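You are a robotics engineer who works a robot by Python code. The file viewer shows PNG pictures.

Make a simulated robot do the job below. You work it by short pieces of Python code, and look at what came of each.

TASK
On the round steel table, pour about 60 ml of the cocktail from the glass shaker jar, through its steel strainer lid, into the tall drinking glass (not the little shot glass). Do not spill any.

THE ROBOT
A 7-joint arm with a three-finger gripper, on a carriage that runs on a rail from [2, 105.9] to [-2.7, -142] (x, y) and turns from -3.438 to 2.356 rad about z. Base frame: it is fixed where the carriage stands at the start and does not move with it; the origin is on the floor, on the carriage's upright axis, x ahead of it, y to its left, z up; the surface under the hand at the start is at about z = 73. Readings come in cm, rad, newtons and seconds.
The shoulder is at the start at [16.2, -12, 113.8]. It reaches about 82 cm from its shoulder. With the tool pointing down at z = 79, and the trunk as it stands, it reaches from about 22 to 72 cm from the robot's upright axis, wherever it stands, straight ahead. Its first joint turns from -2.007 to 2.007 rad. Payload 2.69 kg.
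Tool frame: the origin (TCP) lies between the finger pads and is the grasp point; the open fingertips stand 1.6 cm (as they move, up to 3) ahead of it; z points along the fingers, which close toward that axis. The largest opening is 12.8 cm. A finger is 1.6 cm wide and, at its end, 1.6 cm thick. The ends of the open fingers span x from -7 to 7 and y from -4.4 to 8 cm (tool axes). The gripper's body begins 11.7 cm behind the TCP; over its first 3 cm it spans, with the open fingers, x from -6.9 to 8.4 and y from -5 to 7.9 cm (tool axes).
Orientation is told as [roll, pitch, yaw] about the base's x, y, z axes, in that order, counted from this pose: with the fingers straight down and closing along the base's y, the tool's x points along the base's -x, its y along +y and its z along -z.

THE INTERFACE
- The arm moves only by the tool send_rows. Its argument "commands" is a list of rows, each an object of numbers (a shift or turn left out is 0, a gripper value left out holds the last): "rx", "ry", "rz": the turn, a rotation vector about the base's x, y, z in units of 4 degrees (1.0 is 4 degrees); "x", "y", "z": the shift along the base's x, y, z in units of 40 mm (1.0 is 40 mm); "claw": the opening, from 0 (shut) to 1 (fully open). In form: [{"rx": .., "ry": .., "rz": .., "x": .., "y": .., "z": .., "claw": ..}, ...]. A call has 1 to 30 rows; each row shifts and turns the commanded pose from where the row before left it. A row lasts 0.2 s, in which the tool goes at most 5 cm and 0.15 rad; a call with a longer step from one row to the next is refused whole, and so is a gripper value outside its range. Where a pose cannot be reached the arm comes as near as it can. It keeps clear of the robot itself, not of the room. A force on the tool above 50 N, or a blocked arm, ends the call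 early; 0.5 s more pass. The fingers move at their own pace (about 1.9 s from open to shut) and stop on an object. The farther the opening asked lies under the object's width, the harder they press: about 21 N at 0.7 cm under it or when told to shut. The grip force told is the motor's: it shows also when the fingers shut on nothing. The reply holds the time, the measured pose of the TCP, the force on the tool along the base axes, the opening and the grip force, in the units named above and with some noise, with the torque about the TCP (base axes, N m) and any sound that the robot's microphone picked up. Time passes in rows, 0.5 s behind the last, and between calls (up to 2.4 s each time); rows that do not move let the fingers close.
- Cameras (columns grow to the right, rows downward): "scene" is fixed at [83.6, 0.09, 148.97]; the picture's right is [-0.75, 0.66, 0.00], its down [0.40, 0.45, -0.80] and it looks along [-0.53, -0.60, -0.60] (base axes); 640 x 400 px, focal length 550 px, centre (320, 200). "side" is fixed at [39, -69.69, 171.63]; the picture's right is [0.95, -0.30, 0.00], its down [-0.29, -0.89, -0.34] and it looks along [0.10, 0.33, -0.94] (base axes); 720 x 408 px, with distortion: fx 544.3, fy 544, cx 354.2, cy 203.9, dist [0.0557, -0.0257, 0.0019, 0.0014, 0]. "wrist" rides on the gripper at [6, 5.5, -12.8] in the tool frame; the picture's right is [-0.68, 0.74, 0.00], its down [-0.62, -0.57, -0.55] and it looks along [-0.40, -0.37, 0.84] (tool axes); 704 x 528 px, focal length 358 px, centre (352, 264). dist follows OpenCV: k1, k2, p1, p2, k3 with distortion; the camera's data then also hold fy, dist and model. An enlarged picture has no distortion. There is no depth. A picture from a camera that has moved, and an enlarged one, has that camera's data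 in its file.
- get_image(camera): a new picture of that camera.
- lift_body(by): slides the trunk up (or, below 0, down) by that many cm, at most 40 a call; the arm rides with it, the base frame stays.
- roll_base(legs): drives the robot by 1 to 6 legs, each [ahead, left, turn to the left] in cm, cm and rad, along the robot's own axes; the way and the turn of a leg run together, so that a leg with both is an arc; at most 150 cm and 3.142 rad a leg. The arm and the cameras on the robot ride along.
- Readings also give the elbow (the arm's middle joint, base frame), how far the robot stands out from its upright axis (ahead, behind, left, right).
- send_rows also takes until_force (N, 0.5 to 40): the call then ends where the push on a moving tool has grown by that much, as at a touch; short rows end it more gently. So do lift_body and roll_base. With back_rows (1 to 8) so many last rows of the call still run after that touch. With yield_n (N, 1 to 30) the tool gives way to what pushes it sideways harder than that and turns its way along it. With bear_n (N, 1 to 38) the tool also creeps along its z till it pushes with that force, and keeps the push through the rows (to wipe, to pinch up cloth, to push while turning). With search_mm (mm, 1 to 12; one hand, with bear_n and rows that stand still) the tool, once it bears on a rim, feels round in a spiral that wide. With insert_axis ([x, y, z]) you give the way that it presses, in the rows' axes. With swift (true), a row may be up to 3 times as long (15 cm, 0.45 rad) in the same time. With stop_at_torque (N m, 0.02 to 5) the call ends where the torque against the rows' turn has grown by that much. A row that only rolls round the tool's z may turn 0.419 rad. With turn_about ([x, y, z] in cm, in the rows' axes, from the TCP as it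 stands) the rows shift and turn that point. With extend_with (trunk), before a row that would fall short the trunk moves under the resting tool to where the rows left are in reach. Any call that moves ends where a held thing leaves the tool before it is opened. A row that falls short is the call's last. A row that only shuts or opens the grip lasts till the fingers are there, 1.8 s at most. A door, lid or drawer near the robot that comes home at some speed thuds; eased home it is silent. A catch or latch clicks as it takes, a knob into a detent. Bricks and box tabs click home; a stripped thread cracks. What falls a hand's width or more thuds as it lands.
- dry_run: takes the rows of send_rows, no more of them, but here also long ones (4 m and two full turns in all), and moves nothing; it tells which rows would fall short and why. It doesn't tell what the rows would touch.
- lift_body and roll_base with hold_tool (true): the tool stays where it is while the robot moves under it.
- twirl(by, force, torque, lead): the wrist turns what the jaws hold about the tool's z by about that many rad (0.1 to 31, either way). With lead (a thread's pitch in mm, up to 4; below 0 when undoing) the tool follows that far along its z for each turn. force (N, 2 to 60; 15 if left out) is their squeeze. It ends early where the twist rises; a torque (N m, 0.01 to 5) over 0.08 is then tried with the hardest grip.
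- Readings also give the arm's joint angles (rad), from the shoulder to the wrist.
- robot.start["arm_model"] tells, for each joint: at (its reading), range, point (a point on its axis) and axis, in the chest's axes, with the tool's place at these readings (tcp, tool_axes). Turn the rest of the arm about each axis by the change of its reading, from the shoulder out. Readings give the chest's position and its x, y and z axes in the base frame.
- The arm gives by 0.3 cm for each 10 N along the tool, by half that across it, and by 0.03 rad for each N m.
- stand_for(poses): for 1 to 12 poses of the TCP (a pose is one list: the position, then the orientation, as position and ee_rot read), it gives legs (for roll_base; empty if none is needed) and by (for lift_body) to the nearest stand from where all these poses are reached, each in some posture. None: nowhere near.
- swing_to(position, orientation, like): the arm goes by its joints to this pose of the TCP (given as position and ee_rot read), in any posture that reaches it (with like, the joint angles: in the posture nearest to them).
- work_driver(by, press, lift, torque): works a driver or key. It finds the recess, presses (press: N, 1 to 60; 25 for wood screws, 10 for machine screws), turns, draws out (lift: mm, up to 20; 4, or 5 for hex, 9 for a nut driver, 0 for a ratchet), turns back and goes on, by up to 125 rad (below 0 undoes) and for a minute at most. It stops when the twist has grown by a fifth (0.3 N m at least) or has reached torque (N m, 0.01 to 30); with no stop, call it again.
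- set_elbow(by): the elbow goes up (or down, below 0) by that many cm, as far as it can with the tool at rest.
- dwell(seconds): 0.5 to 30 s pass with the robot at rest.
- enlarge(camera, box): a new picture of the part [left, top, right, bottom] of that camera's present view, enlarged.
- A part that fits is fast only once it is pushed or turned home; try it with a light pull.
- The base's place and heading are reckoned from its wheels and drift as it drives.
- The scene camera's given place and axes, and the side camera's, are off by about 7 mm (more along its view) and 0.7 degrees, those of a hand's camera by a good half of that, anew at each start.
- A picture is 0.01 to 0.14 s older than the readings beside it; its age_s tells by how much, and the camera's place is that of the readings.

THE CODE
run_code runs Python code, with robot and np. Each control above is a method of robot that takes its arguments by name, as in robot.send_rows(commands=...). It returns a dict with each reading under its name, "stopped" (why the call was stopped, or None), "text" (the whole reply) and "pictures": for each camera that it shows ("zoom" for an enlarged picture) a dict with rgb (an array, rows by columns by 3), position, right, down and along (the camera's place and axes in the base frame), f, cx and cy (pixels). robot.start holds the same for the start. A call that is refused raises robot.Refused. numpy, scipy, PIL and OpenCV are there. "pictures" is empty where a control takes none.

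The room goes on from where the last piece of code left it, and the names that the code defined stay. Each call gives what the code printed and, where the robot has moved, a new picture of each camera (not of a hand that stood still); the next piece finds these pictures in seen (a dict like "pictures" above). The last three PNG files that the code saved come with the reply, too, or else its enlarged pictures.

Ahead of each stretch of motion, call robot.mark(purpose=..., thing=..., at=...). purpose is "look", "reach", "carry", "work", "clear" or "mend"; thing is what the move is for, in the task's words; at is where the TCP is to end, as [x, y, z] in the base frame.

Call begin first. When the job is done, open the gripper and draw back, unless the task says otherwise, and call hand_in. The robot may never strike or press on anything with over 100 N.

Request:
begin()

```text
The code runs in /workdir/runs/start0.
time_s: 0.0
position: [29.12, -33.12, 119.77]
ee_rot: [0.0, 0.0, -0.002]
wrist_force: [-0.2, 0.2, -0.9]
moment: [0.0, -0.02, -0.01]
finger_gap: 12.79
finger_force: 0.1
joint angles: [0.867, 0.159, -0.072, 1.66, -0.604, 1.887, -1.628]
elbow: [16.88, -13.42, 144.66]
trunk travel left (down, up): [-77.5, 21.5]
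robot x, y, heading: [-0.18, 0.15, -0.001]
stands out: [37.1, 21.9, 127.2, 163.2]
chest position: [-0.0, 0.08, 115.8]
chest axes: [[1.0, 0.0, 0.0], [0.0, 1.0, 0.0], [0.0, 0.0, 1.0]]
at 0 s; pictures: scene, wrist, side
```

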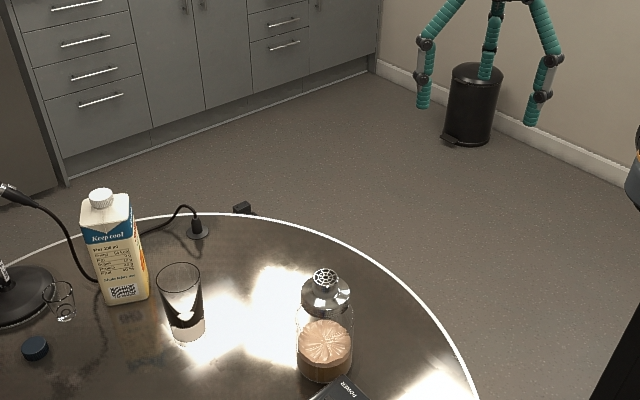

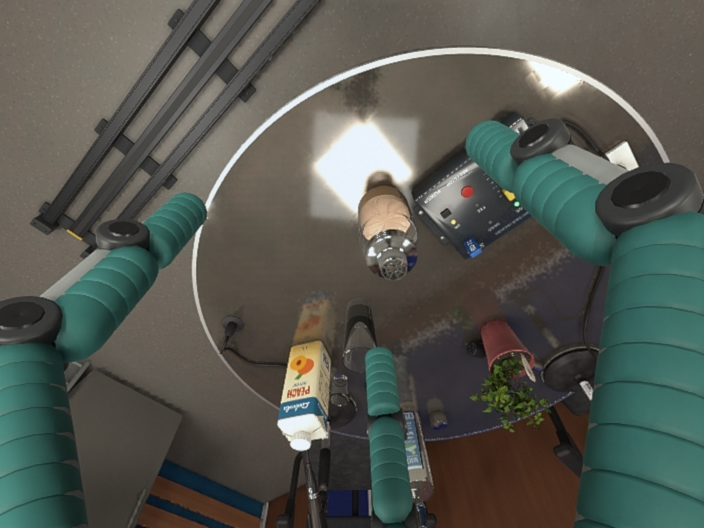

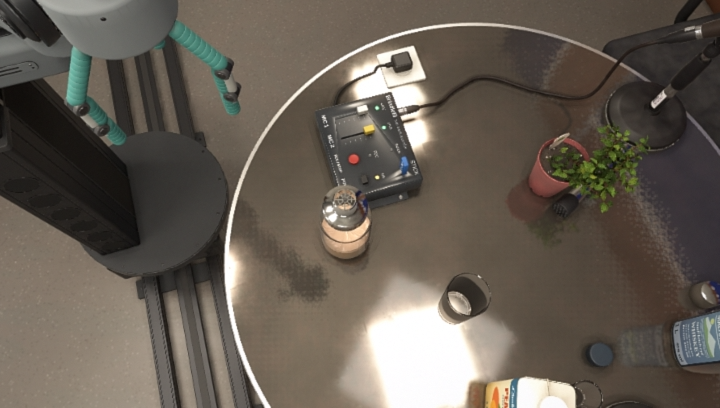

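```python
import json
for k,v in robot.start.items():
    if k not in('pictures',): print(k, v)
for c,p in robot.start['pictures'].items():
    print(c,{k:v for k,v in p.items() if k!='rgb'})
from PIL import Image
def sv(r,name):
    p=r['pictures']['zoom'] if 'zoom' in r['pictures'] else list(r['pictures'].values())[0]
    Image.fromarray(p['rgb']).save(name); return p
z1=sv(robot.enlarge(camera='scene',box=[270,255,390,400]),'a.png')
z2=sv(robot.enlarge(camera='scene',box=[130,245,240,355]),'b.png')
z3=sv(robot.enlarge(camera='side',box=[290,170,400,280]),'c.png')
print({k:v for k,v in z1.items() if k!='rgb'}, z1['rgb'].shape)
```

```text
stopped None
text time_s: 0.0
position: [29.12, -33.12, 119.77]
ee_rot: [0.0, 0.0, -0.002]
wrist_force: [-0.2, 0.2, -0.9]
moment: [0.0, -0.02, -0.01]
finger_gap: 12.79
finger_force: 0.1
joint angles: [0.867, 0.159, -0.072, 1.66, -0.604, 1.887, -1.628]
elbow: [16.88, -13.42, 144.66]
trunk travel left (down, up): [-77.5, 21.5]
robot x, y, heading: [-0.18, 0.15, -0.001]
stands out: [37.1, 21.9, 127.2, 163.2]
chest position: [-0.0, 0.08, 115.8]
chest axes: [[1.0, 0.0, 0.0], [0.0, 1.0, 0.0], [0.0, 0.0, 1.0]]
time_s 0.0
position [29.12, -33.12, 119.77]
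ee_rot [0.0, 0.0, -0.002]
wrist_force [-0.2, 0.2, -0.9]
moment [0.0, -0.02, -0.01]
finger_gap 12.79
finger_force 0.1
joint angles [0.867, 0.159, -0.072, 1.66, -0.604, 1.887, -1.628]
elbow [16.88, -13.42, 144.66]
trunk travel left (down, up) [-77.5, 21.5]
robot x, y, heading [-0.18, 0.15, -0.001]
stands out [37.1, 21.9, 127.2, 163.2]
chest position [-0.0, 0.08, 115.8]
chest axes [[1.0, 0.0, 0.0], [0.0, 1.0, 0.0], [0.0, 0.0, 1.0]]
arm_model {'at': [0.86673, 0.1583, -0.07191, 1.65998, -0.60371, 1.8867, -1.62857], 'range': [[-1.95477, 1.95477], [-2.35619, 2.35619], [-0.31416, 2.70526], [0.03491, 2.56563], [-2.86234, 2.86234], [-2.86234, 2.86234], [-3.00197, 3.00197]], 'point': [[6.0, 0.0, -10.0], [16.16, -11.97, -2.0], [16.16, -11.97, 0.0], [16.91, -13.2, 28.9], [20.81, -19.62, 32.28], [29.04, -33.17, 32.01], [29.04, -33.17, 25.01]], 'axis': [[0.0, 0.0, -1.0], [0.0, 0.0, -1.0], [0.8547, 0.5191, 0.0], [0.8547, 0.5191, 0.0], [0.519, -0.8546, -0.0173], [0.8645, -0.0502, -0.5002], [0.0, 0.0, -1.0]], 'slides': [False, False, False, False, False, False, False], 'tcp': [29.04, -33.17, 4.01], 'tool_axes': [[-1.0, 0.0001, 0.0], [0.0001, 1.0, 0.0], [0.0, 0.0, -1.0]]}
scene {'position': array([8.3600e+01, 9.0000e-02, 1.4897e+02]), 'right': array([-0.75  ,  0.6614,  0.    ]), 'down': array([ 0.3975,  0.4507, -0.7993]), 'along': array([-0.5286, -0.5995, -0.6009]), 'f': 549.5, 'cx': 320.0, 'cy': 200.0, 'age_s': 0.11}
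wrist {'position': array([ 23.12, -27.62, 132.56]), 'right': array([6.763e-01, 7.367e-01, 6.000e-04]), 'down': array([ 0.6153, -0.5654,  0.5494]), 'along': array([ 0.405 , -0.3711, -0.8356]), 'f': 357.9, 'cx': 352.0, 'cy': 264.0, 'age_s': 0.03}
side {'position': array([ 39.  , -69.69, 171.63]), 'right': array([ 0.9524, -0.3047,  0.    ]), 'down': array([-0.2862, -0.8945, -0.3433]), 'along': array([ 0.1046,  0.327 , -0.9392]), 'f': 544.3, 'cx': 354.2, 'cy': 203.9, 'fy': 544.0, 'dist': array([ 0.0557, -0.0257,  0.0019,  0.0014,  0.    ]), 'model': 'radial', 'age_s': 0.101}
{'position': array([8.3600e+01, 9.0000e-02, 1.4897e+02]), 'right': array([-0.75  ,  0.6614,  0.    ]), 'down': array([ 0.3975,  0.4507, -0.7993]), 'along': array([-0.5286, -0.5995, -0.6009]), 'f': 1515.8, 'cx': 292.4, 'cy': -151.7, 'age_s': 0.11} (400, 640, 3)
at 0 s; pictures: a.png, b.png, c.png
```

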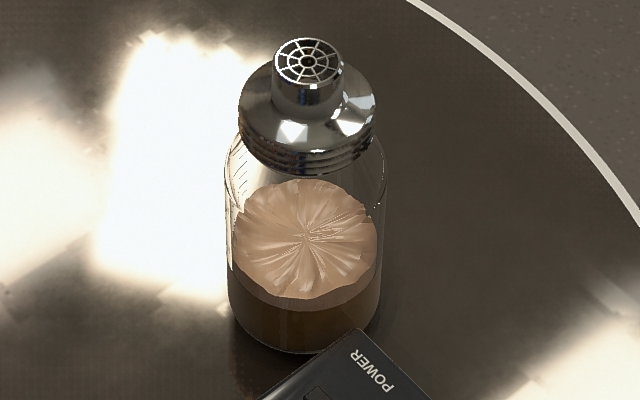

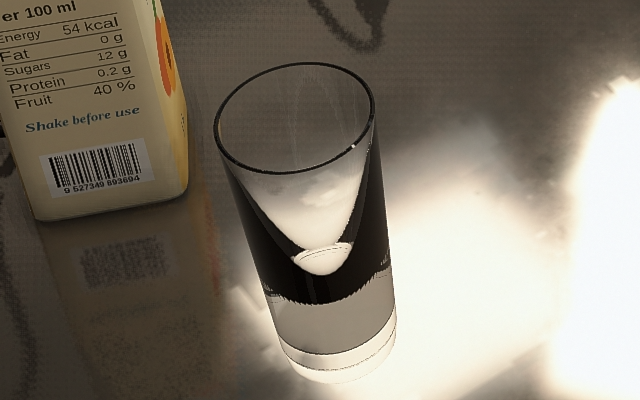

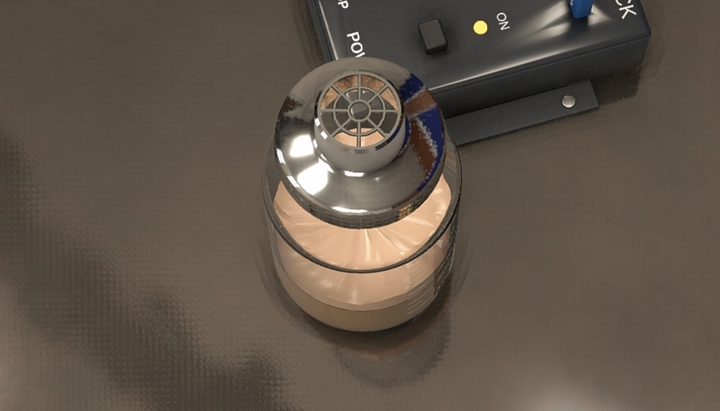

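```python
z4=sv(robot.enlarge(camera='side',box=[420,255,520,345]),'a.png')
z5=sv(robot.enlarge(camera='wrist',box=[320,160,460,290]),'b.png')
z6=sv(robot.enlarge(camera='wrist',box=[300,280,430,400]),'c.png')
for z in (z2,z3,z4,z5,z6): print({k:v for k,v in z.items() if k!='rgb'}, z['rgb'].shape)
```

```text
{'position': array([8.3600e+01, 9.0000e-02, 1.4897e+02]), 'right': array([-0.75  ,  0.6614,  0.    ]), 'down': array([ 0.3975,  0.4507, -0.7993]), 'along': array([-0.5286, -0.5995, -0.6009]), 'f': 1998.2, 'cx': 810.9, 'cy': -163.6, 'age_s': 0.11} (400, 640, 3)
{'position': array([ 39.  , -69.69, 171.63]), 'right': array([ 0.9524, -0.3047,  0.    ]), 'down': array([-0.2862, -0.8945, -0.3433]), 'along': array([ 0.1046,  0.327 , -0.9392]), 'f': 2037.0, 'cx': 394.4, 'cy': 127.0, 'age_s': 0.101} (411, 720, 3)
{'position': array([ 39.  , -69.69, 171.63]), 'right': array([ 0.9524, -0.3047,  0.    ]), 'down': array([-0.2862, -0.8945, -0.3433]), 'along': array([ 0.1046,  0.327 , -0.9392]), 'f': 2500.0, 'cx': -168.4, 'cy': -233.0, 'age_s': 0.101} (411, 720, 3)
{'position': array([ 23.12, -27.62, 132.56]), 'right': array([6.763e-01, 7.367e-01, 6.000e-04]), 'down': array([ 0.6153, -0.5654,  0.5494]), 'along': array([ 0.405 , -0.3711, -0.8356]), 'f': 1453.7, 'cx': 197.7, 'cy': 422.4, 'age_s': 0.03} (528, 704, 3)
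{'position': array([ 23.12, -27.62, 132.56]), 'right': array([6.763e-01, 7.367e-01, 6.000e-04]), 'down': array([ 0.6153, -0.5654,  0.5494]), 'along': array([ 0.405 , -0.3711, -0.8356]), 'f': 1574.8, 'cx': 294.8, 'cy': -70.4, 'age_s': 0.03} (528, 704, 3)
at 0 s; pictures: a.png, b.png, c.png
```

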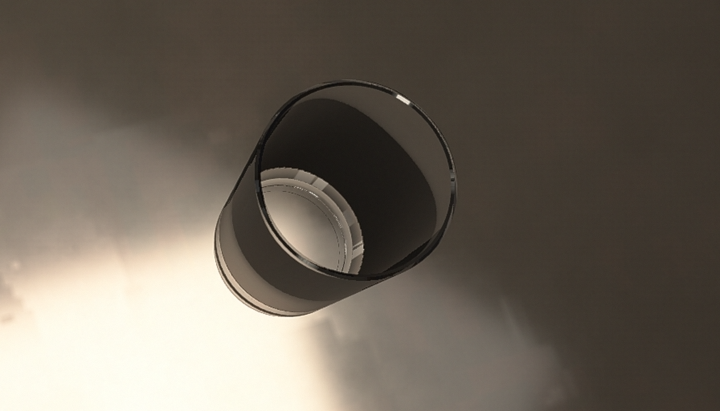

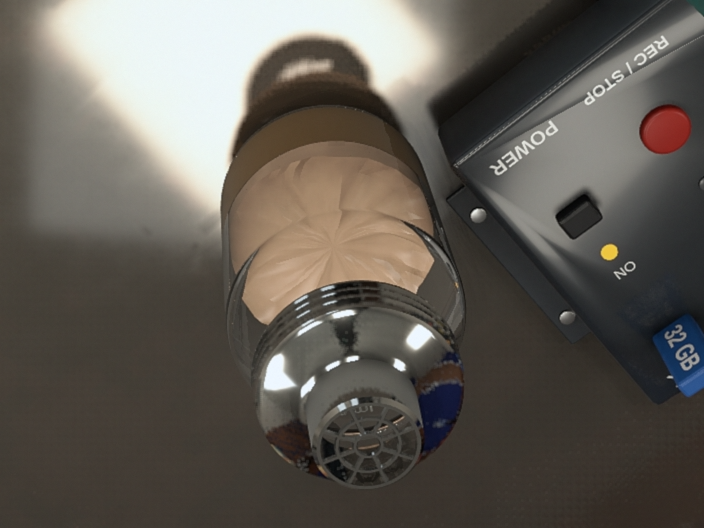

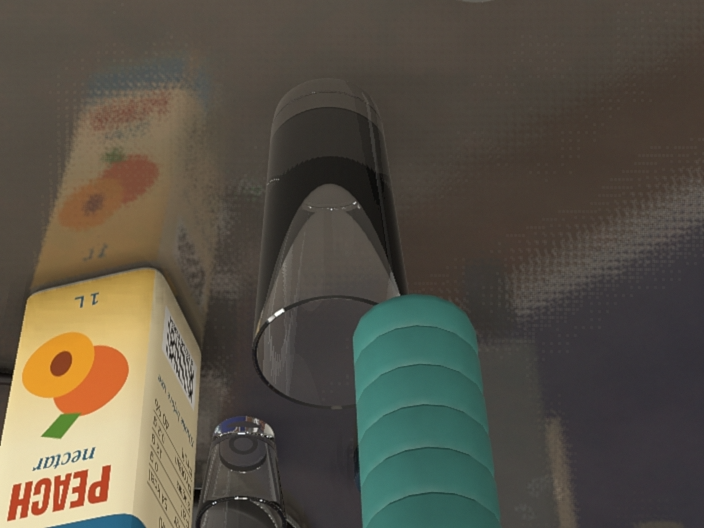

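```python
import cv2
def ray(p,u,v):
    if 'dist' in p and p.get('dist') is not None:
        K=np.array([[p['f'],0,p['cx']],[0,p.get('fy',p['f']),p['cy']],[0,0,1]])
        x,y=cv2.undistortPoints(np.array([[[u,v]]],float),K,np.array(p['dist']))[0,0]
    else: x,y=(u-p['cx'])/p['f'],(v-p['cy'])/p['f']
    d=np.array(p['along'])+x*np.array(p['right'])+y*np.array(p['down'])
    return np.array(p['position'],float),d/np.linalg.norm(d)
def tri(obs):
    A=np.zeros((3,3));b=np.zeros(3);rs=[ray(*o) for o in obs]
    for o,d in rs:
        M=np.eye(3)-np.outer(d,d);A+=M;b+=M@o
    X=np.linalg.solve(A,b)
    return X,[round(float(np.linalg.norm((np.eye(3)-np.outer(d,d))@(X-o))),2) for o,d in rs]
def onz(p,u,v,z):
    o,d=ray(p,u,v);return o+d*(z-o[2])/d[2]
def proj(p,X):
    X=np.atleast_2d(X)-np.array(p['position'])
    x=X@p['right'];y=X@p['down'];z=X@p['along']
    x=x/z;y=y/z
    if p.get('dist') is not None:
        k1,k2,p1,p2,k3=p['dist'];r2=x*x+y*y;s=1+k1*r2+k2*r2*r2+k3*r2**3
        x,y=x*s+2*p1*x*y+p2*(r2+2*x*x),y*s+p1*(r2+2*y*y)+2*p2*x*y
    return np.stack([p['cx']+p['f']*x,p['cy']+p.get('fy',p['f'])*y],-1)
np.set_printoptions(precision=2,suppress=True)
print('spout',tri([(z1,308,60),(z3,360,110),(z5,366,446)]))
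for a in [((z1,308,60),(z3,360,110)),((z1,308,60),(z5,366,446)),((z3,360,110),(z5,366,446))]: print(tri(a))
print('rim',tri([(z2,295,118),(z4,355,180),(z6,333,351)]))
print('liq',tri([(z1,307,236),(z5,333,243)]))
print('led',tri([(z3,480,27),(z5,609,252)]))
print('screw',tri([(z3,568,102),(z5,568,317)]))
```

```text
spout (array([ 46.37, -41.34,  93.59]), [0.29, 0.21, 0.18])
(array([ 46.4 , -41.23,  93.54]), [0.23, 0.23])
(array([ 46.24, -41.3 ,  93.63]), [0.21, 0.21])
(array([ 46.48, -41.47,  93.61]), [0.12, 0.12])
rim (array([ 60.27, -59.82,  88.69]), [0.3, 0.27, 0.18])
liq (array([ 46.13, -41.23,  79.46]), [0.07, 0.07])
led (array([ 55.03, -33.41,  77.97]), [0.11, 0.11])
screw (array([ 58.74, -37.14,  74.04]), [0.01, 0.01])
at 0 s; pictures: none, as the robot has not moved
```

```python
def zoom(cam,box,name=None,scale=1):
    p=robot.enlarge(camera=cam,box=box)['pictures']['zoom']
    if name:
        im=Image.fromarray(p['rgb'])
        if scale!=1: im=im.resize((int(im.width*scale),int(im.height*scale)),Image.LANCZOS)
        im.save(name)
    return p
s1=zoom('scene',[272,260,379,327],'a.png',2)
s2=zoom('scene',[272,323,379,390],'b.png',2)
s3=zoom('side',[286,180,406,262],'c.png',2)
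for z in (s1,s2,s3): print({k:v for k,v in z.items() if k in('f','cx','cy')})
```

```text
{'f': 3280.6, 'cx': 287.2, 'cy': -358.2}
{'f': 3280.6, 'cx': 287.2, 'cy': -734.3}
{'f': 2733.3, 'cx': 401.1, 'cy': 120.0}
at 0 s; pictures: a.png, b.png, c.png
```

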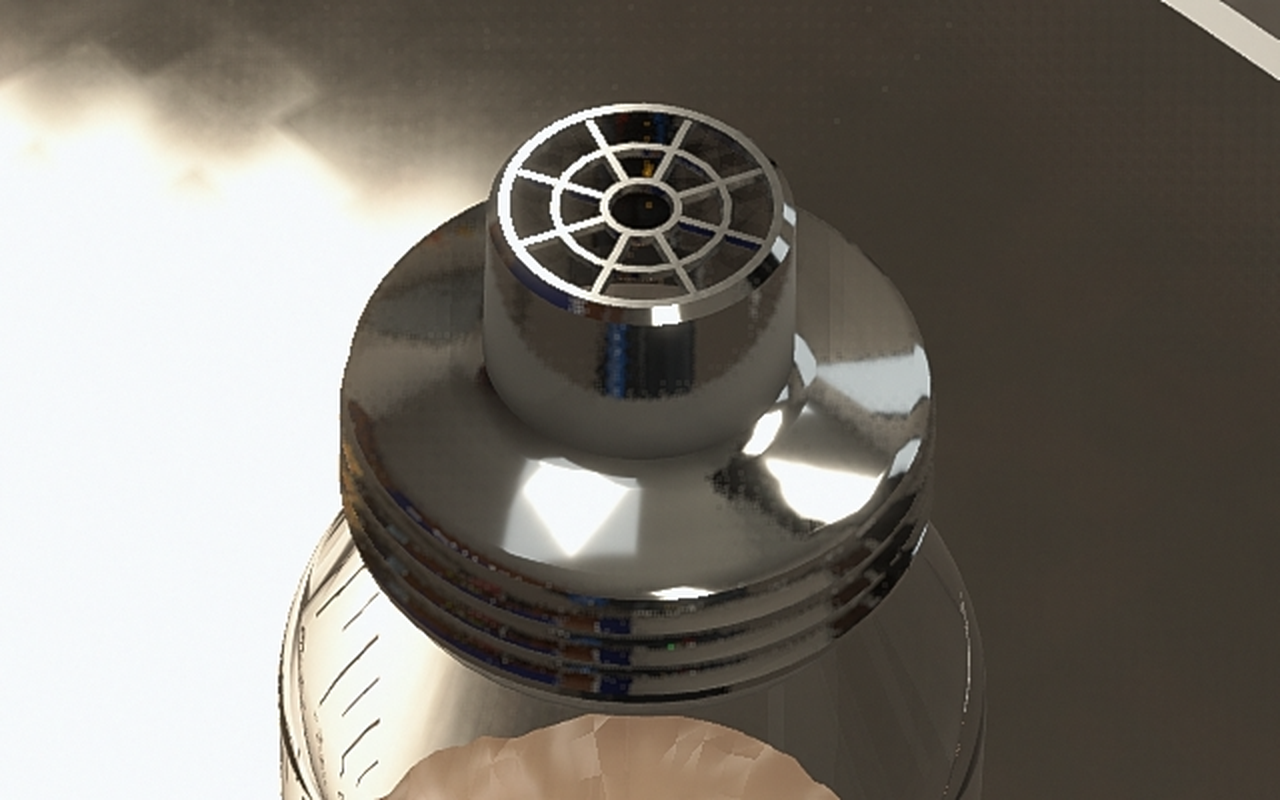

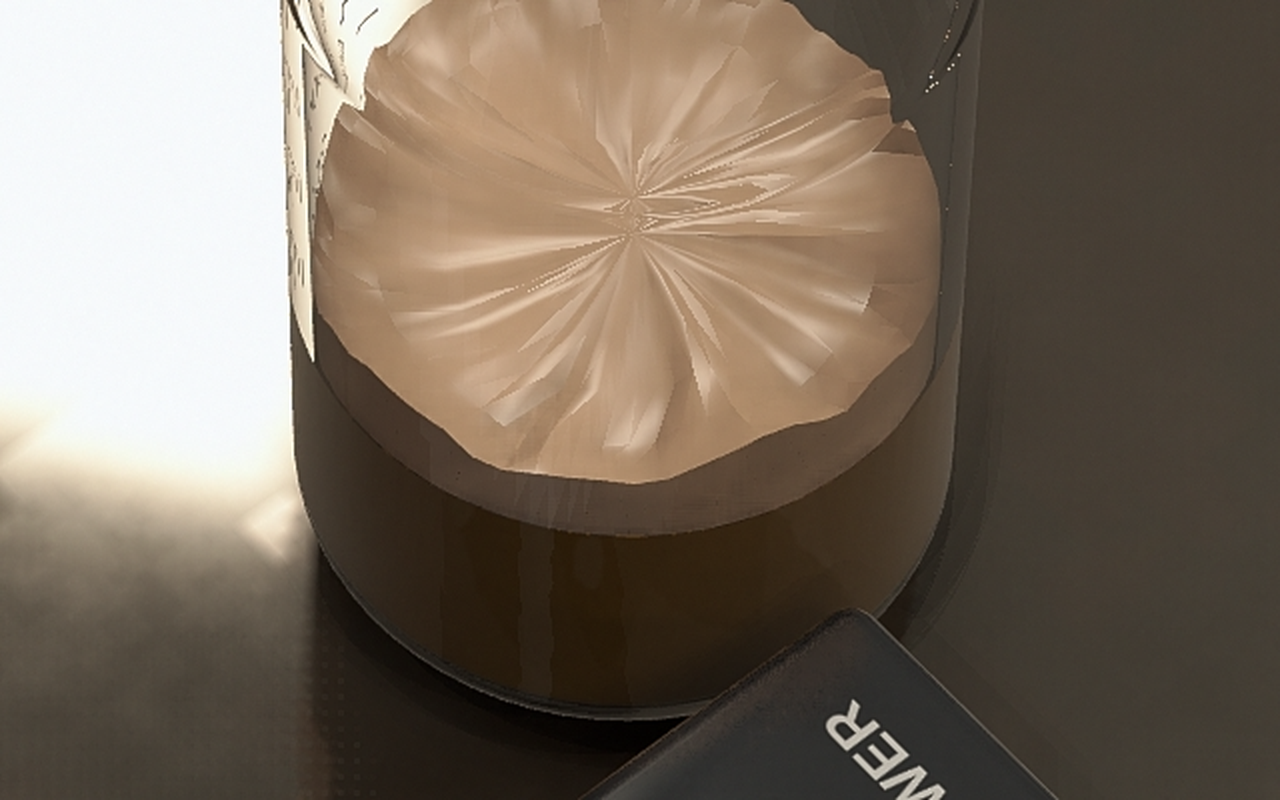

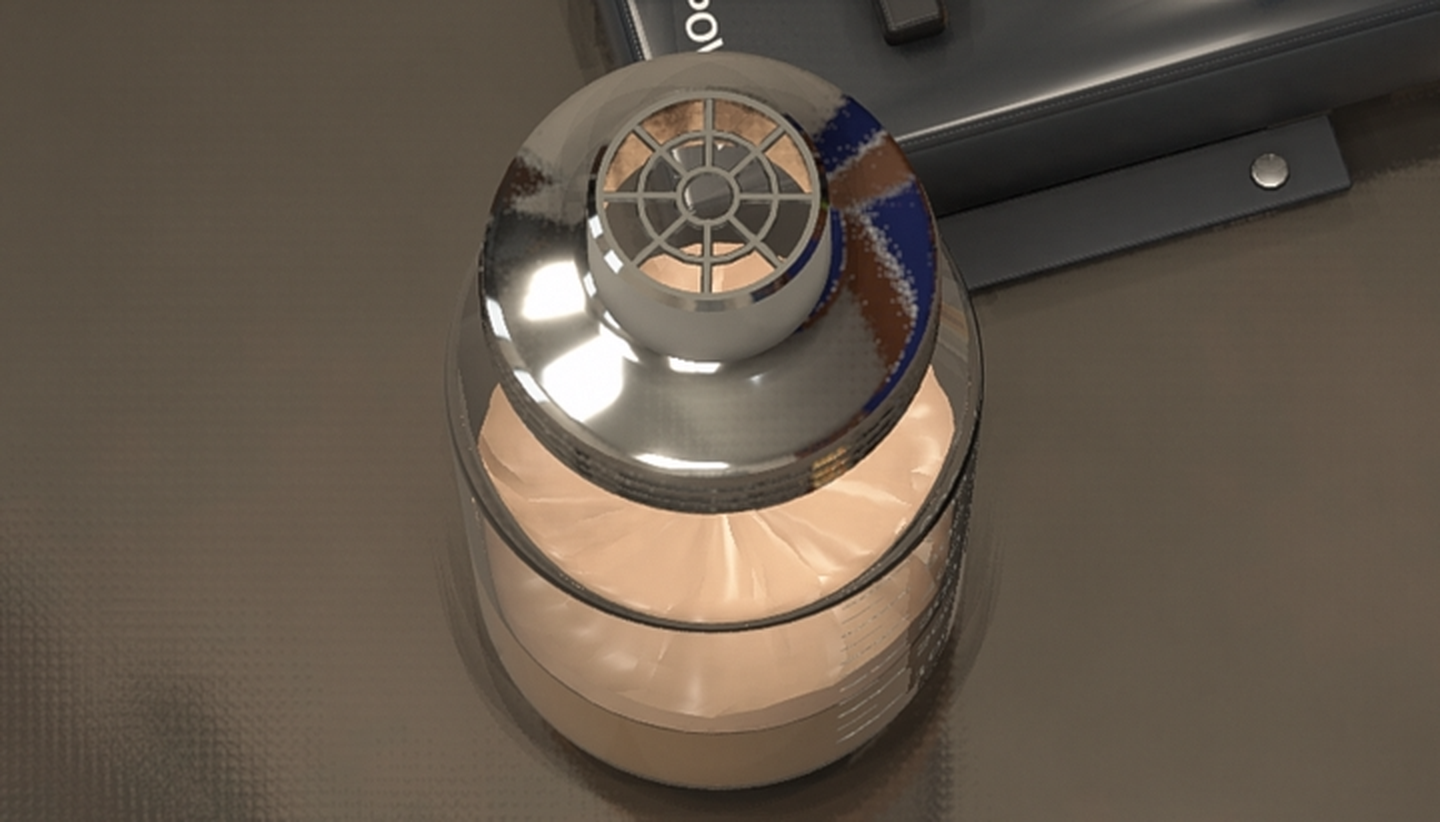

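```python
g1=zoom('scene',[115,257,255,347],'a.png',2)
g2=zoom('side',[405,264,525,332],'b.png',2)
g3=zoom('wrist',[300,290,420,380],'c.png',2)
for z in (g1,g2,g3): print({k:v for k,v in z.items() if k in('f','cx','cy')})
```

```text
{'f': 2442.2, 'cx': 920.0, 'cy': -253.3}
{'f': 3294.6, 'cx': -306.0, 'cy': -360.7}
{'f': 2099.8, 'cx': 305.1, 'cy': -152.5}
at 0 s; pictures: a.png, b.png, c.png
```

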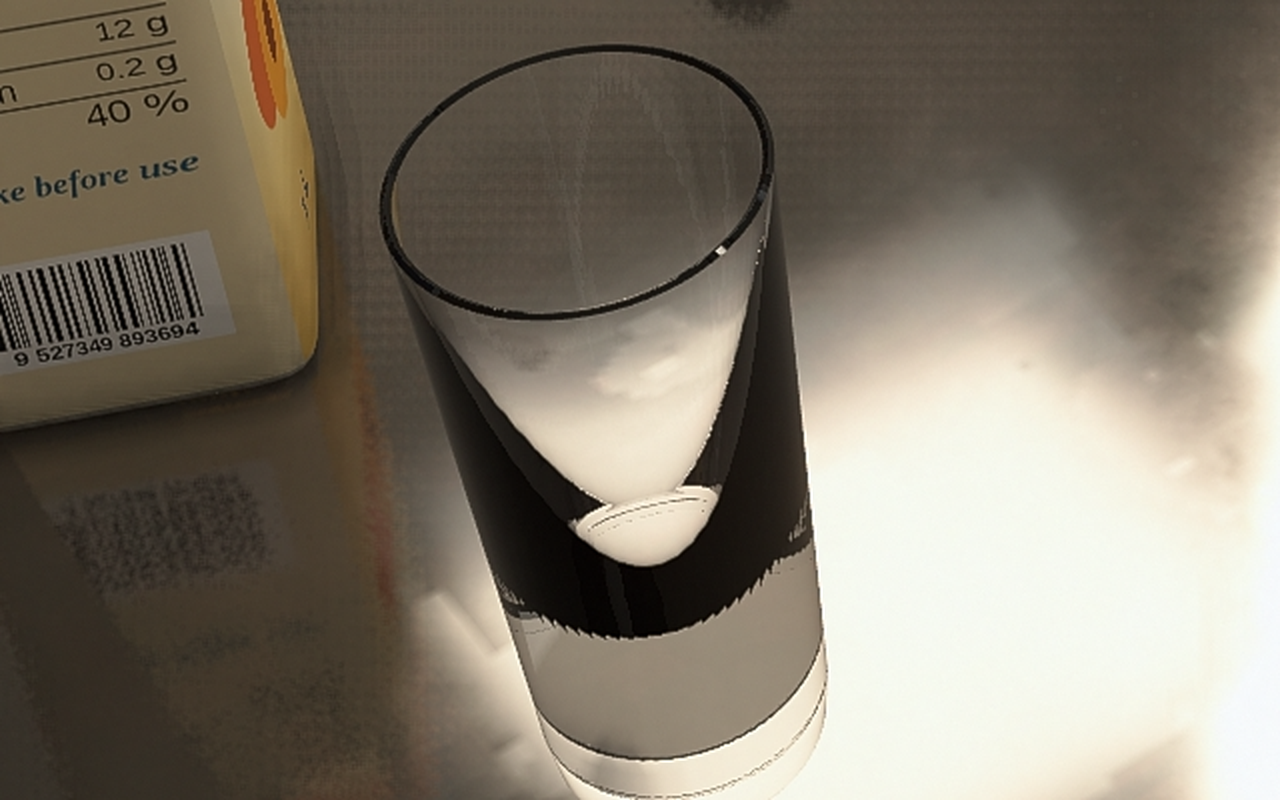

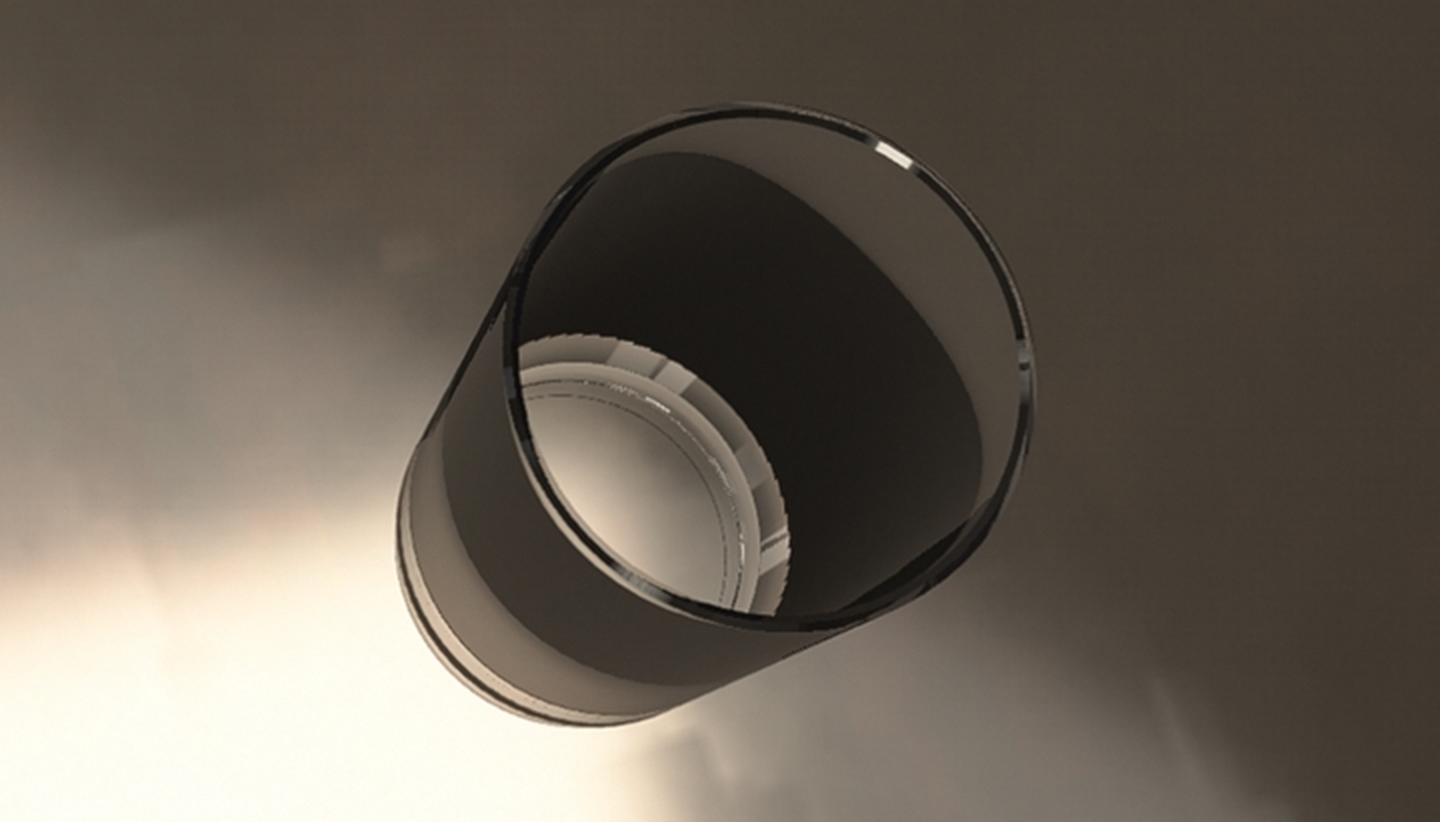

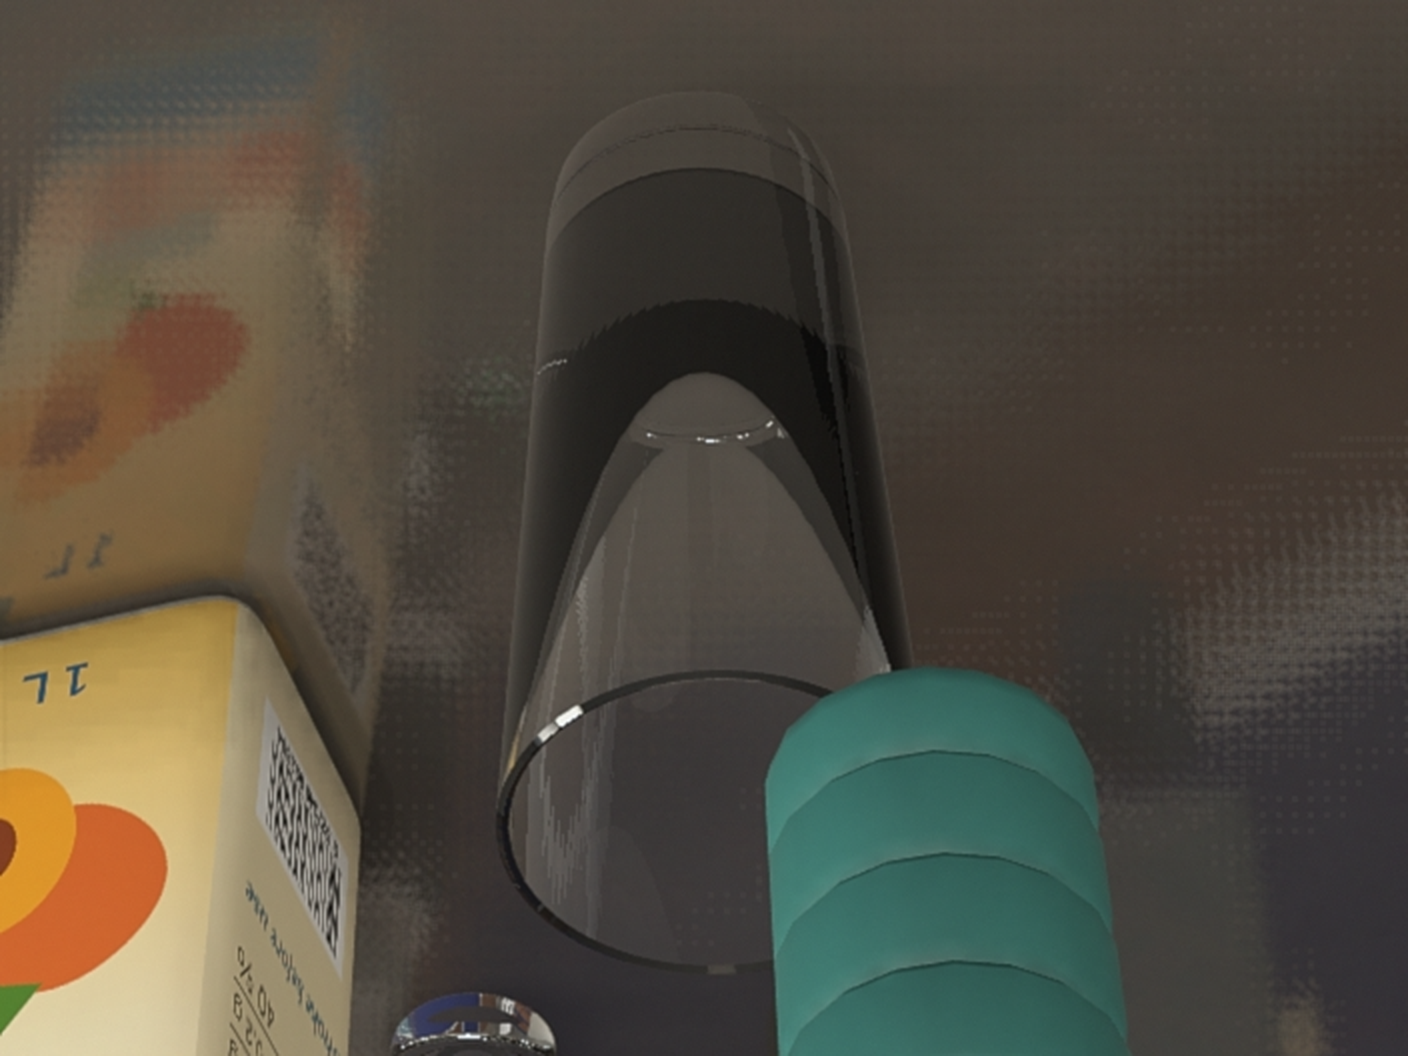

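```python
from scipy.optimize import least_squares
from scipy.spatial.transform import Rotation as Rot
from scipy.ndimage import map_coordinates
P0=robot.start['pictures']
# table edge: rough points
rough={'scene':[(160,215),(290,224),(400,283),(460,360),(50,246)],'side':[(460,24),(330,70),(250,160),(228,270),(260,390),(600,53)],'wrist':[(460,50),(300,98),(210,200),(197,280),(600,88),(665,160)]}
pts=np.array([onz(P0[c],u,v,73.5) for c in rough for u,v in rough[c]])
f=least_squares(lambda q:np.hypot(pts[:,0]-q[0],pts[:,1]-q[1])-q[2],[70,-50,45]);print(f.x,f.fun)
tc=f.x
edge={}
for c in rough:
    p=P0[c];g=p['rgb'].astype(float).min(2);out=[]
    for a in np.linspace(0,2*np.pi,180,endpoint=False):
        rr=np.linspace(tc[2]-2,tc[2]+2,81)
        X=np.stack([tc[0]+rr*np.cos(a),tc[1]+rr*np.sin(a),np.full_like(rr,73.5)],1)
        uv=proj(p,X)
        if uv.min()<3 or uv[:,0].max()>g.shape[1]-3 or uv[:,1].max()>g.shape[0]-3: continue
        s=map_coordinates(g,[uv[:,1]-.5,uv[:,0]-.5],order=1)
        b=max(s[:8].mean(),s[-8:].mean())
        if s.max()-b>60 and b<130:
            w=np.clip(s-(b+s.max())/2,0,None)>0
            idx=np.where(w)[0]
            if idx[-1]-idx[0]+1==len(idx) and len(idx)<25: out.append(uv[idx].mean(0))
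    edge[c]=np.array(out);print(c,len(out))
im=[]
for c in edge:
    a=P0[c]['rgb'].copy()
    for u,v in edge[c]: cv2.circle(a,(int(u),int(v)),2,(255,0,0),-1)
    Image.fromarray(a).save(c+'.png')
```

```text
[ 72.23 -50.95  49.31] [ 0.79  0.32  0.05  0.15 -0.05  0.24 -0.3   0.27  0.01 -0.17 -0.22  0.13
  0.04 -0.33 -0.9  -0.03 -0.  ]
scene 55
side 78
wrist 69
at 0 s; pictures: scene.png, side.png, wrist.png
```

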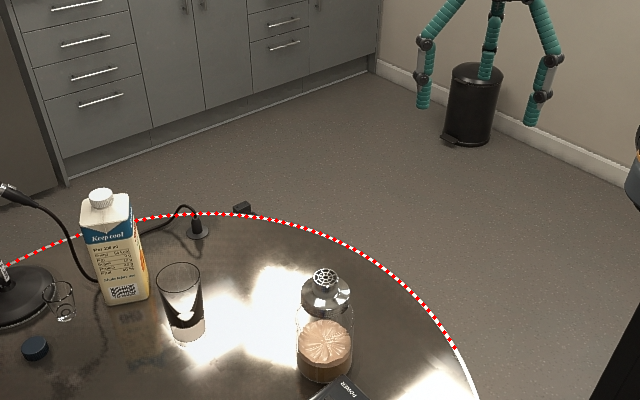

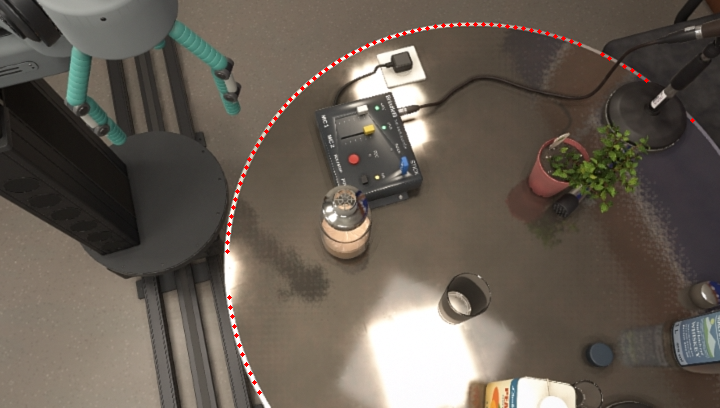

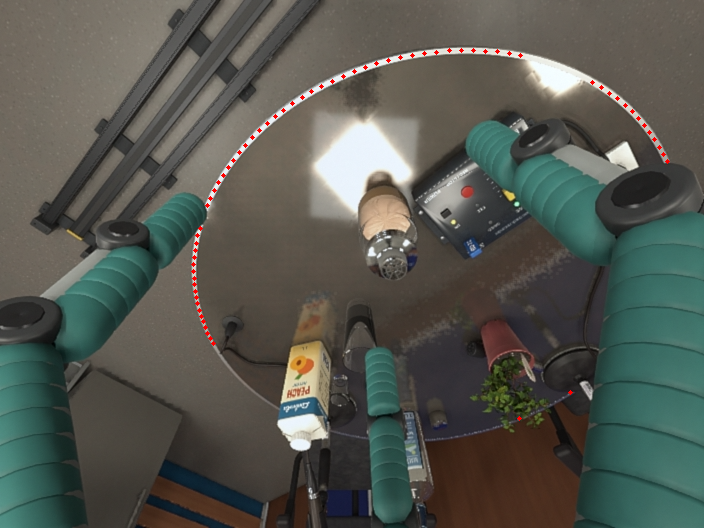

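```python
def camname(p):
    if 'name' in p: return p['name']
    if np.allclose(p['position'],P0['scene']['position'],atol=.05): return 'scene'
    if np.allclose(p['position'],P0['side']['position'],atol=.05): return 'side'
    return 'wrist'
def corr(p,C):
    c=C[camname(p)]
    A=np.array([p['right'],p['down'],p['along']]).T
    A2=A@Rot.from_rotvec(c[3:]).as_matrix()
    q=dict(p);q['name']=camname(p);q['position']=np.array(p['position'])+A@c[:3];q['right'],q['down'],q['along']=A2.T
    return q
H=lambda L:[(u/2,v/2) for u,v in L]
points={
'spout':[(s1,641/2,206/2),(s3,709/2,195/2),(z5,366,446)],
'led':[(z3,480,27),(z5,609.5,252)],
'screw':[(s3,1269/2,171/2),(z5,568,317)],
'bar1':[(g1,207/2,231/2),(g3,257/2,815/2)],
'bar2':[(g1,236/2,334/2),(g3,268/2,698/2)],
'red':[(P0['side'],353.5,159.5),(z5,665,129)],
}
rim=[(g1,H([(380,215),(610,44),(773,150),(540,321),(440,103),(700,62),(720,257),(430,295)])),
     (g2,H([(750,101),(1035,380),(790,632),(504,340),(900,146),(600,152),(1000,515),(600,565)])),
     (g3,H([(497,820),(720,671),(720,974),(565,708),(545,920),(830,690)]))]
spt=[(s1,H([(497,210),(641,103),(784,203),(641,307)])),(s3,H([(596,195),(709,91),(821,195),(707,300)]))]
def circ_res(p,uvs,c,r):
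    X=np.array([onz(p,u,v,c[2]) for u,v in uvs]);return np.hypot(X[:,0]-c[0],X[:,1]-c[1])-r
names=list(points)
def unpack(x):
    C={k:x[6*i:6*i+6] for i,k in enumerate(['scene','side','wrist'])}
    return C,x[18:22],x[22:26],x[26],dict(zip(names,x[27:].reshape(-1,3)))
def res(x):
    C,T,G,rs,PT=unpack(x);r=[]
    for k in C:
        s=.6 if k=='wrist' else 1
        r+=list(C[k][:3]/(np.array([.4,.4,.6])*s))+list(C[k][3:]/(np.radians(.45)*s))
    for n in names:
        for p,u,v in points[n]:
            o,d=ray(corr(p,C),u,v);e=PT[n]-o;r+=list((e-d*(e@d))/.05)
    for c in edge:
        e=circ_res(corr(P0[c],C),edge[c][::3],T[:3],T[3]);r+=list(e/.15)
    for p,uv in rim: r+=list(circ_res(corr(p,C),uv,G[:3],G[3])/.04)
    for p,uv in spt: r+=list(circ_res(corr(p,C),uv,PT['spout'],rs)/.04)
    r.append((T[2]-73)/.7)
    return np.array(r)
x0=np.r_[np.zeros(18),72.2,-51,73.5,49.3,60.3,-59.8,88.7,3.4,1.7,np.concatenate([tri(points[n])[0] for n in names])]
f=least_squares(res,x0,loss='soft_l1');C,T,G,rs,PT=unpack(f.x)
print(f.cost);print({k:(v[:3],np.degrees(v[3:])) for k,v in C.items()});print('table',T,'glass',G,'rs',rs,PT)
cov=np.linalg.inv(f.jac.T@f.jac);print(np.sqrt(np.diag(cov))[18:30])
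```

```text
10.61139006610684
{'scene': (array([-0.19, -0.17, -0.36]), array([-0.21, -0.36, -0.63])), 'side': (array([-0.07,  0.19,  0.35]), array([ 0.02,  0.13, -0.71])), 'wrist': (array([ 0.04, -0.08,  0.01]), array([0.05, 0.07, 0.4 ]))}
table [ 72.33 -50.54  73.35  49.19] glass [ 60.76 -59.96  88.34   3.37] rs 1.7078368009658167 {'spout': array([ 46.64, -41.49,  93.27]), 'led': array([ 55.21, -33.35,  77.68]), 'screw': array([ 58.96, -37.07,  73.78]), 'bar1': array([ 63.29, -73.44,  78.22]), 'bar2': array([ 63.3 , -73.41,  75.29]), 'red': array([ 52.07, -28.65,  77.8 ])}
[0.51 0.4  0.57 0.43 0.34 0.36 0.39 0.03 0.02 0.27 0.27 0.36]
at 0 s; pictures: none, as the robot has not moved
```

```python
J=PT['spout'].copy()
def axis_dist(p,u,v,c):
    o,d=ray(corr(p,C),u,v);n=np.cross(d,[0,0,1]);n/=np.linalg.norm(n)
    e=np.r_[c[:2],0]-o;t=(e[:2]@d[:2])/(d[:2]@d[:2])
    return round(float(-e@n),2),round(float((o+t*d)[2]),2)
def near_z(p,u,v,c,r,far=False):
    o,d=ray(corr(p,C),u,v);e=o[:2]-c[:2];a=d[:2]@d[:2];b=e@d[:2];cc=e@e-r*r
    t=(-b+(1 if far else -1)*np.sqrt(b*b-a*cc))/a;return round(float((o+t*d)[2]),2)
for n,p,L in [('s1',s1,[(484,280),(796,280),(341,420),(935,420),(341,480),(279,700),(987,700)]),('s2',s2,[(283,100),(978,100),(293,440),(955,440),(315,250),(941,250)]),('s3',s3,[(586,230),(833,230),(479,280),(942,280),(444,390),(986,390),(480,620)])]:
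    print(n,[axis_dist(p,u/2,v/2,J) for u,v in L])
print('bottom',near_z(s2,630/2,721/2,J,4.3),near_z(s2,630/2,706/2,J,4.1),'liq',near_z(s2,630/2,536/2,J,4.0),'foam',near_z(s2,630/2,483/2,J,4.0))
print('side bottom',near_z(s3,720/2,790/2,J,4.3),'liq',near_z(s3,720/2,733/2,J,4.0),'foam',near_z(s3,720/2,716/2,J,4.0),'shoulder',near_z(s3,720/2,630/2,J,4.3))
print('lid',near_z(s1,640/2,701/2,J,3.55),near_z(s1,640/2,600/2,J,3.55),'spout base',near_z(s1,640/2,458/2,J,1.85))
print('glass',[axis_dist(g1,u/2,v/2,G) for u,v in [(403,300),(779,220),(500,600),(815,560),(540,720),(828,680)]])
print([axis_dist(g3,u/2,v/2,G) for u,v in [(510,700),(905,620),(535,370),(862,350),(547,230),(847,230)]])
print([near_z(g3,700/2,v/2,G,r) for v,r in [(91,2.8),(127,2.9),(168,2.7),(168,2.9)]],[near_z(g1,680/2,v/2,G,r) for v,r in [(758,2.7),(798,2.9)]])
```

```text
s1 [(-1.88, 91.99), (1.88, 92.09), (-3.64, 89.7), (3.64, 89.88), (-3.65, 88.63), (-4.51, 84.68), (4.49, 84.92)]
s2 [(-4.52, 81.72), (4.5, 81.97), (-4.54, 74.63), (4.49, 74.89), (-4.17, 78.62), (4.14, 78.85)]
s3 [(-1.9, 92.23), (1.92, 91.93), (-3.63, 91.0), (3.66, 90.42), (-4.46, 86.36), (4.55, 85.66), (-4.53, 72.93)]
bottom 74.09 74.13 liq 77.66 foam 78.77
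side bottom 73.73 liq 76.63 foam 77.79 shoulder 84.31
lid 88.49 90.28 spout base 90.86
glass [(-3.28, 86.63), (3.24, 86.38), (-2.9, 78.52), (2.79, 77.41), (-2.71, 75.0), (2.63, 73.97)]
[(3.17, 85.84), (-3.16, 84.38), (2.85, 78.19), (-2.83, 77.94), (2.67, 74.48), (-2.74, 74.75)]
[73.95, 75.08, 75.96, 76.2] [75.94, 75.06]
at 0 s; pictures: none, as the robot has not moved
```

```python
h1=zoom('scene',[385,0,605,137],'a.png',2)
h2=zoom('side',[20,0,280,147],'b.png',2)
for z in (h1,h2): print({k:v for k,v in z.items() if k in('f','cx','cy')})
print([axis_dist(s1,u/2,v/2,J) for u,v in [(345,510),(320,545),(298,590),(284,640),(930,520),(960,570),(980,630)]])
```

```text
{'f': 1598.5, 'cx': -189.1, 'cy': 581.8}
{'f': 1529.7, 'cx': 926.7, 'cy': 570.1}
[(-3.61, 88.08), (-3.93, 87.49), (-4.22, 86.7), (-4.42, 85.8), (3.65, 88.1), (4.06, 87.26), (4.35, 86.21)]
at 0 s; pictures: a.png, b.png
```

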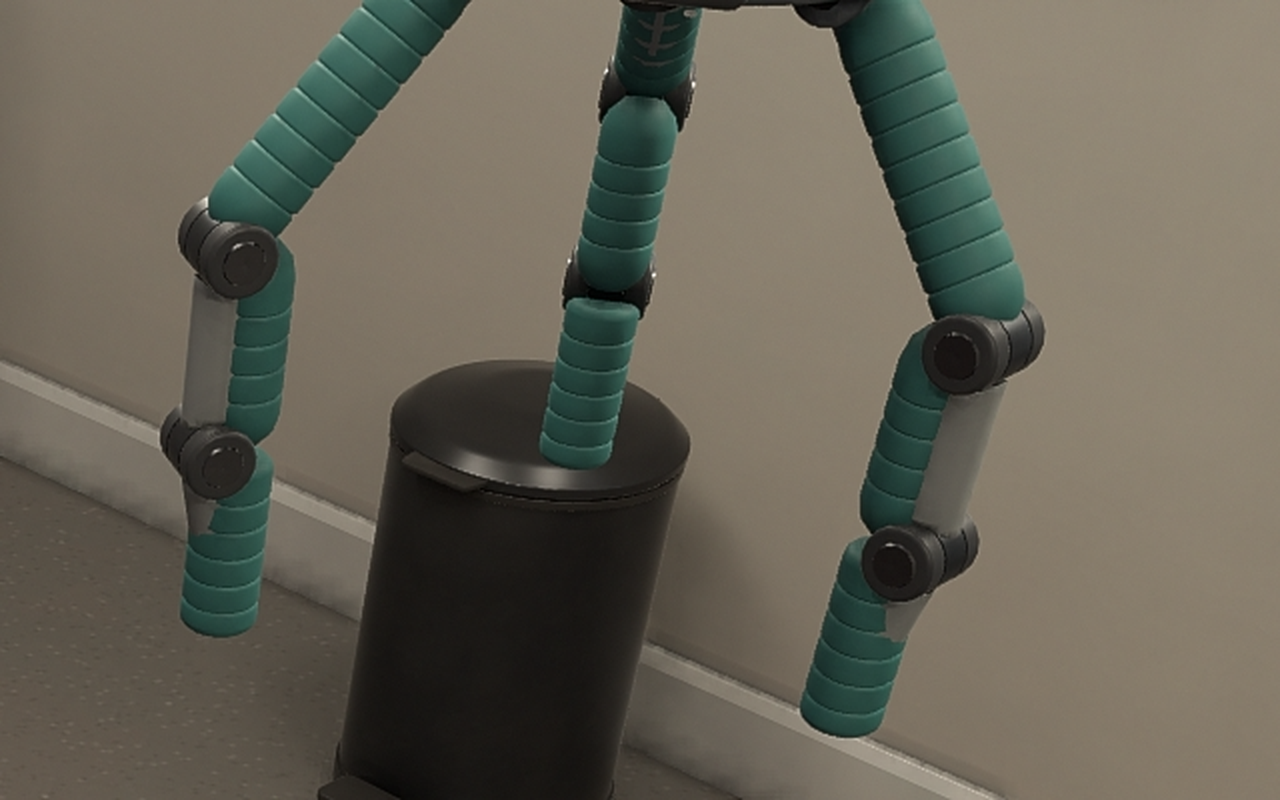

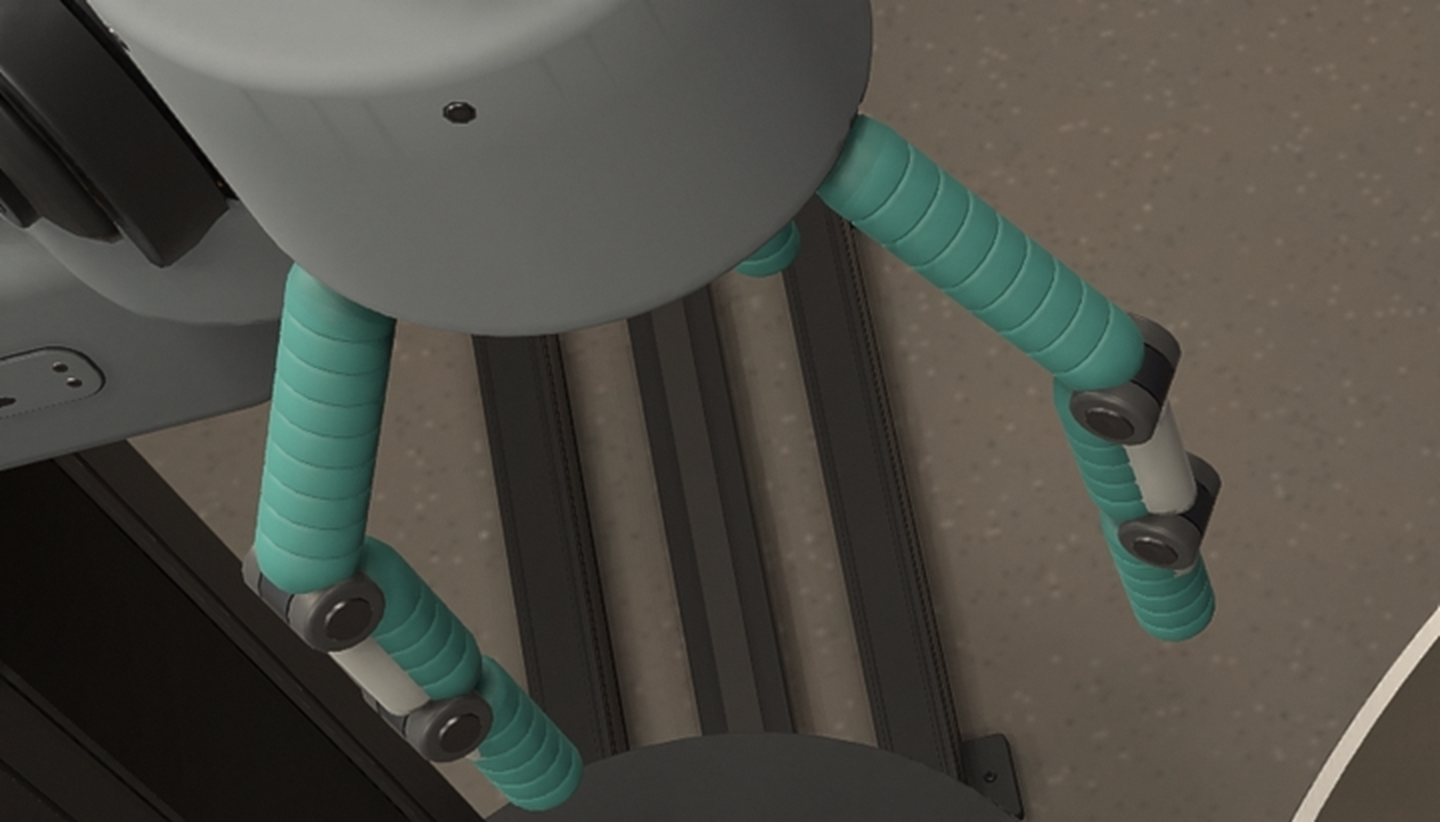

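```python
tips={'A':[(h1,219/2,618/2),(h2,1175/2,604/2)],'B':[(h1,576/2,451/2),(h2,543/2,773/2)],'C':[(h1,842/2,716/2),(h2,763/2,240/2)]}
tcp0=np.array([29.08,-33.1,119.79])
tipX={'A':tcp0+[6.235,-3.6,-1.6],'B':tcp0+[-6.235,-3.6,-1.6],'C':tcp0+[0,7.2,-1.6]}
for k in tips: print(k,tri([(corr(p,C),u,v) for p,u,v in tips[k]]),tipX[k])
for n,o in {'kA1':[(h1,245/2,262/2),(h2,1108/2,424/2)],'kA2':[(h1,226/2,466/2),(h2,1153/2,549/2)]}.items(): print(n,tri([(corr(p,C),u,v) for p,u,v in o]))
w1=zoom('wrist',[130,170,250,260],'a.png');w2=zoom('wrist',[440,100,560,190],'b.png');w3=zoom('wrist',[320,330,440,420],'c.png')
W=corr(P0['wrist'],C)
print(proj(corr(w1,C),tipX['B']),proj(corr(w2,C),tipX['C']),proj(corr(w3,C),tipX['A']))
```

```text
A (array([ 35.53, -36.82, 118.47]), [0.03, 0.03]) [ 35.31 -36.7  118.19]
B (array([ 23.15, -36.91, 118.49]), [0.02, 0.02]) [ 22.84 -36.7  118.19]
C (array([ 29.36, -26.12, 118.52]), [0.05, 0.05]) [ 29.08 -25.9  118.19]
kA1 (array([ 35.57, -37.47, 125.82]), [0.13, 0.13])
kA2 (array([ 35.48, -37.36, 121.57]), [0.13, 0.13])
[[343.16 167.06]] [[275.16 177.84]] [[344.46 112.14]]
at 0 s; pictures: a.png, b.png, c.png
```

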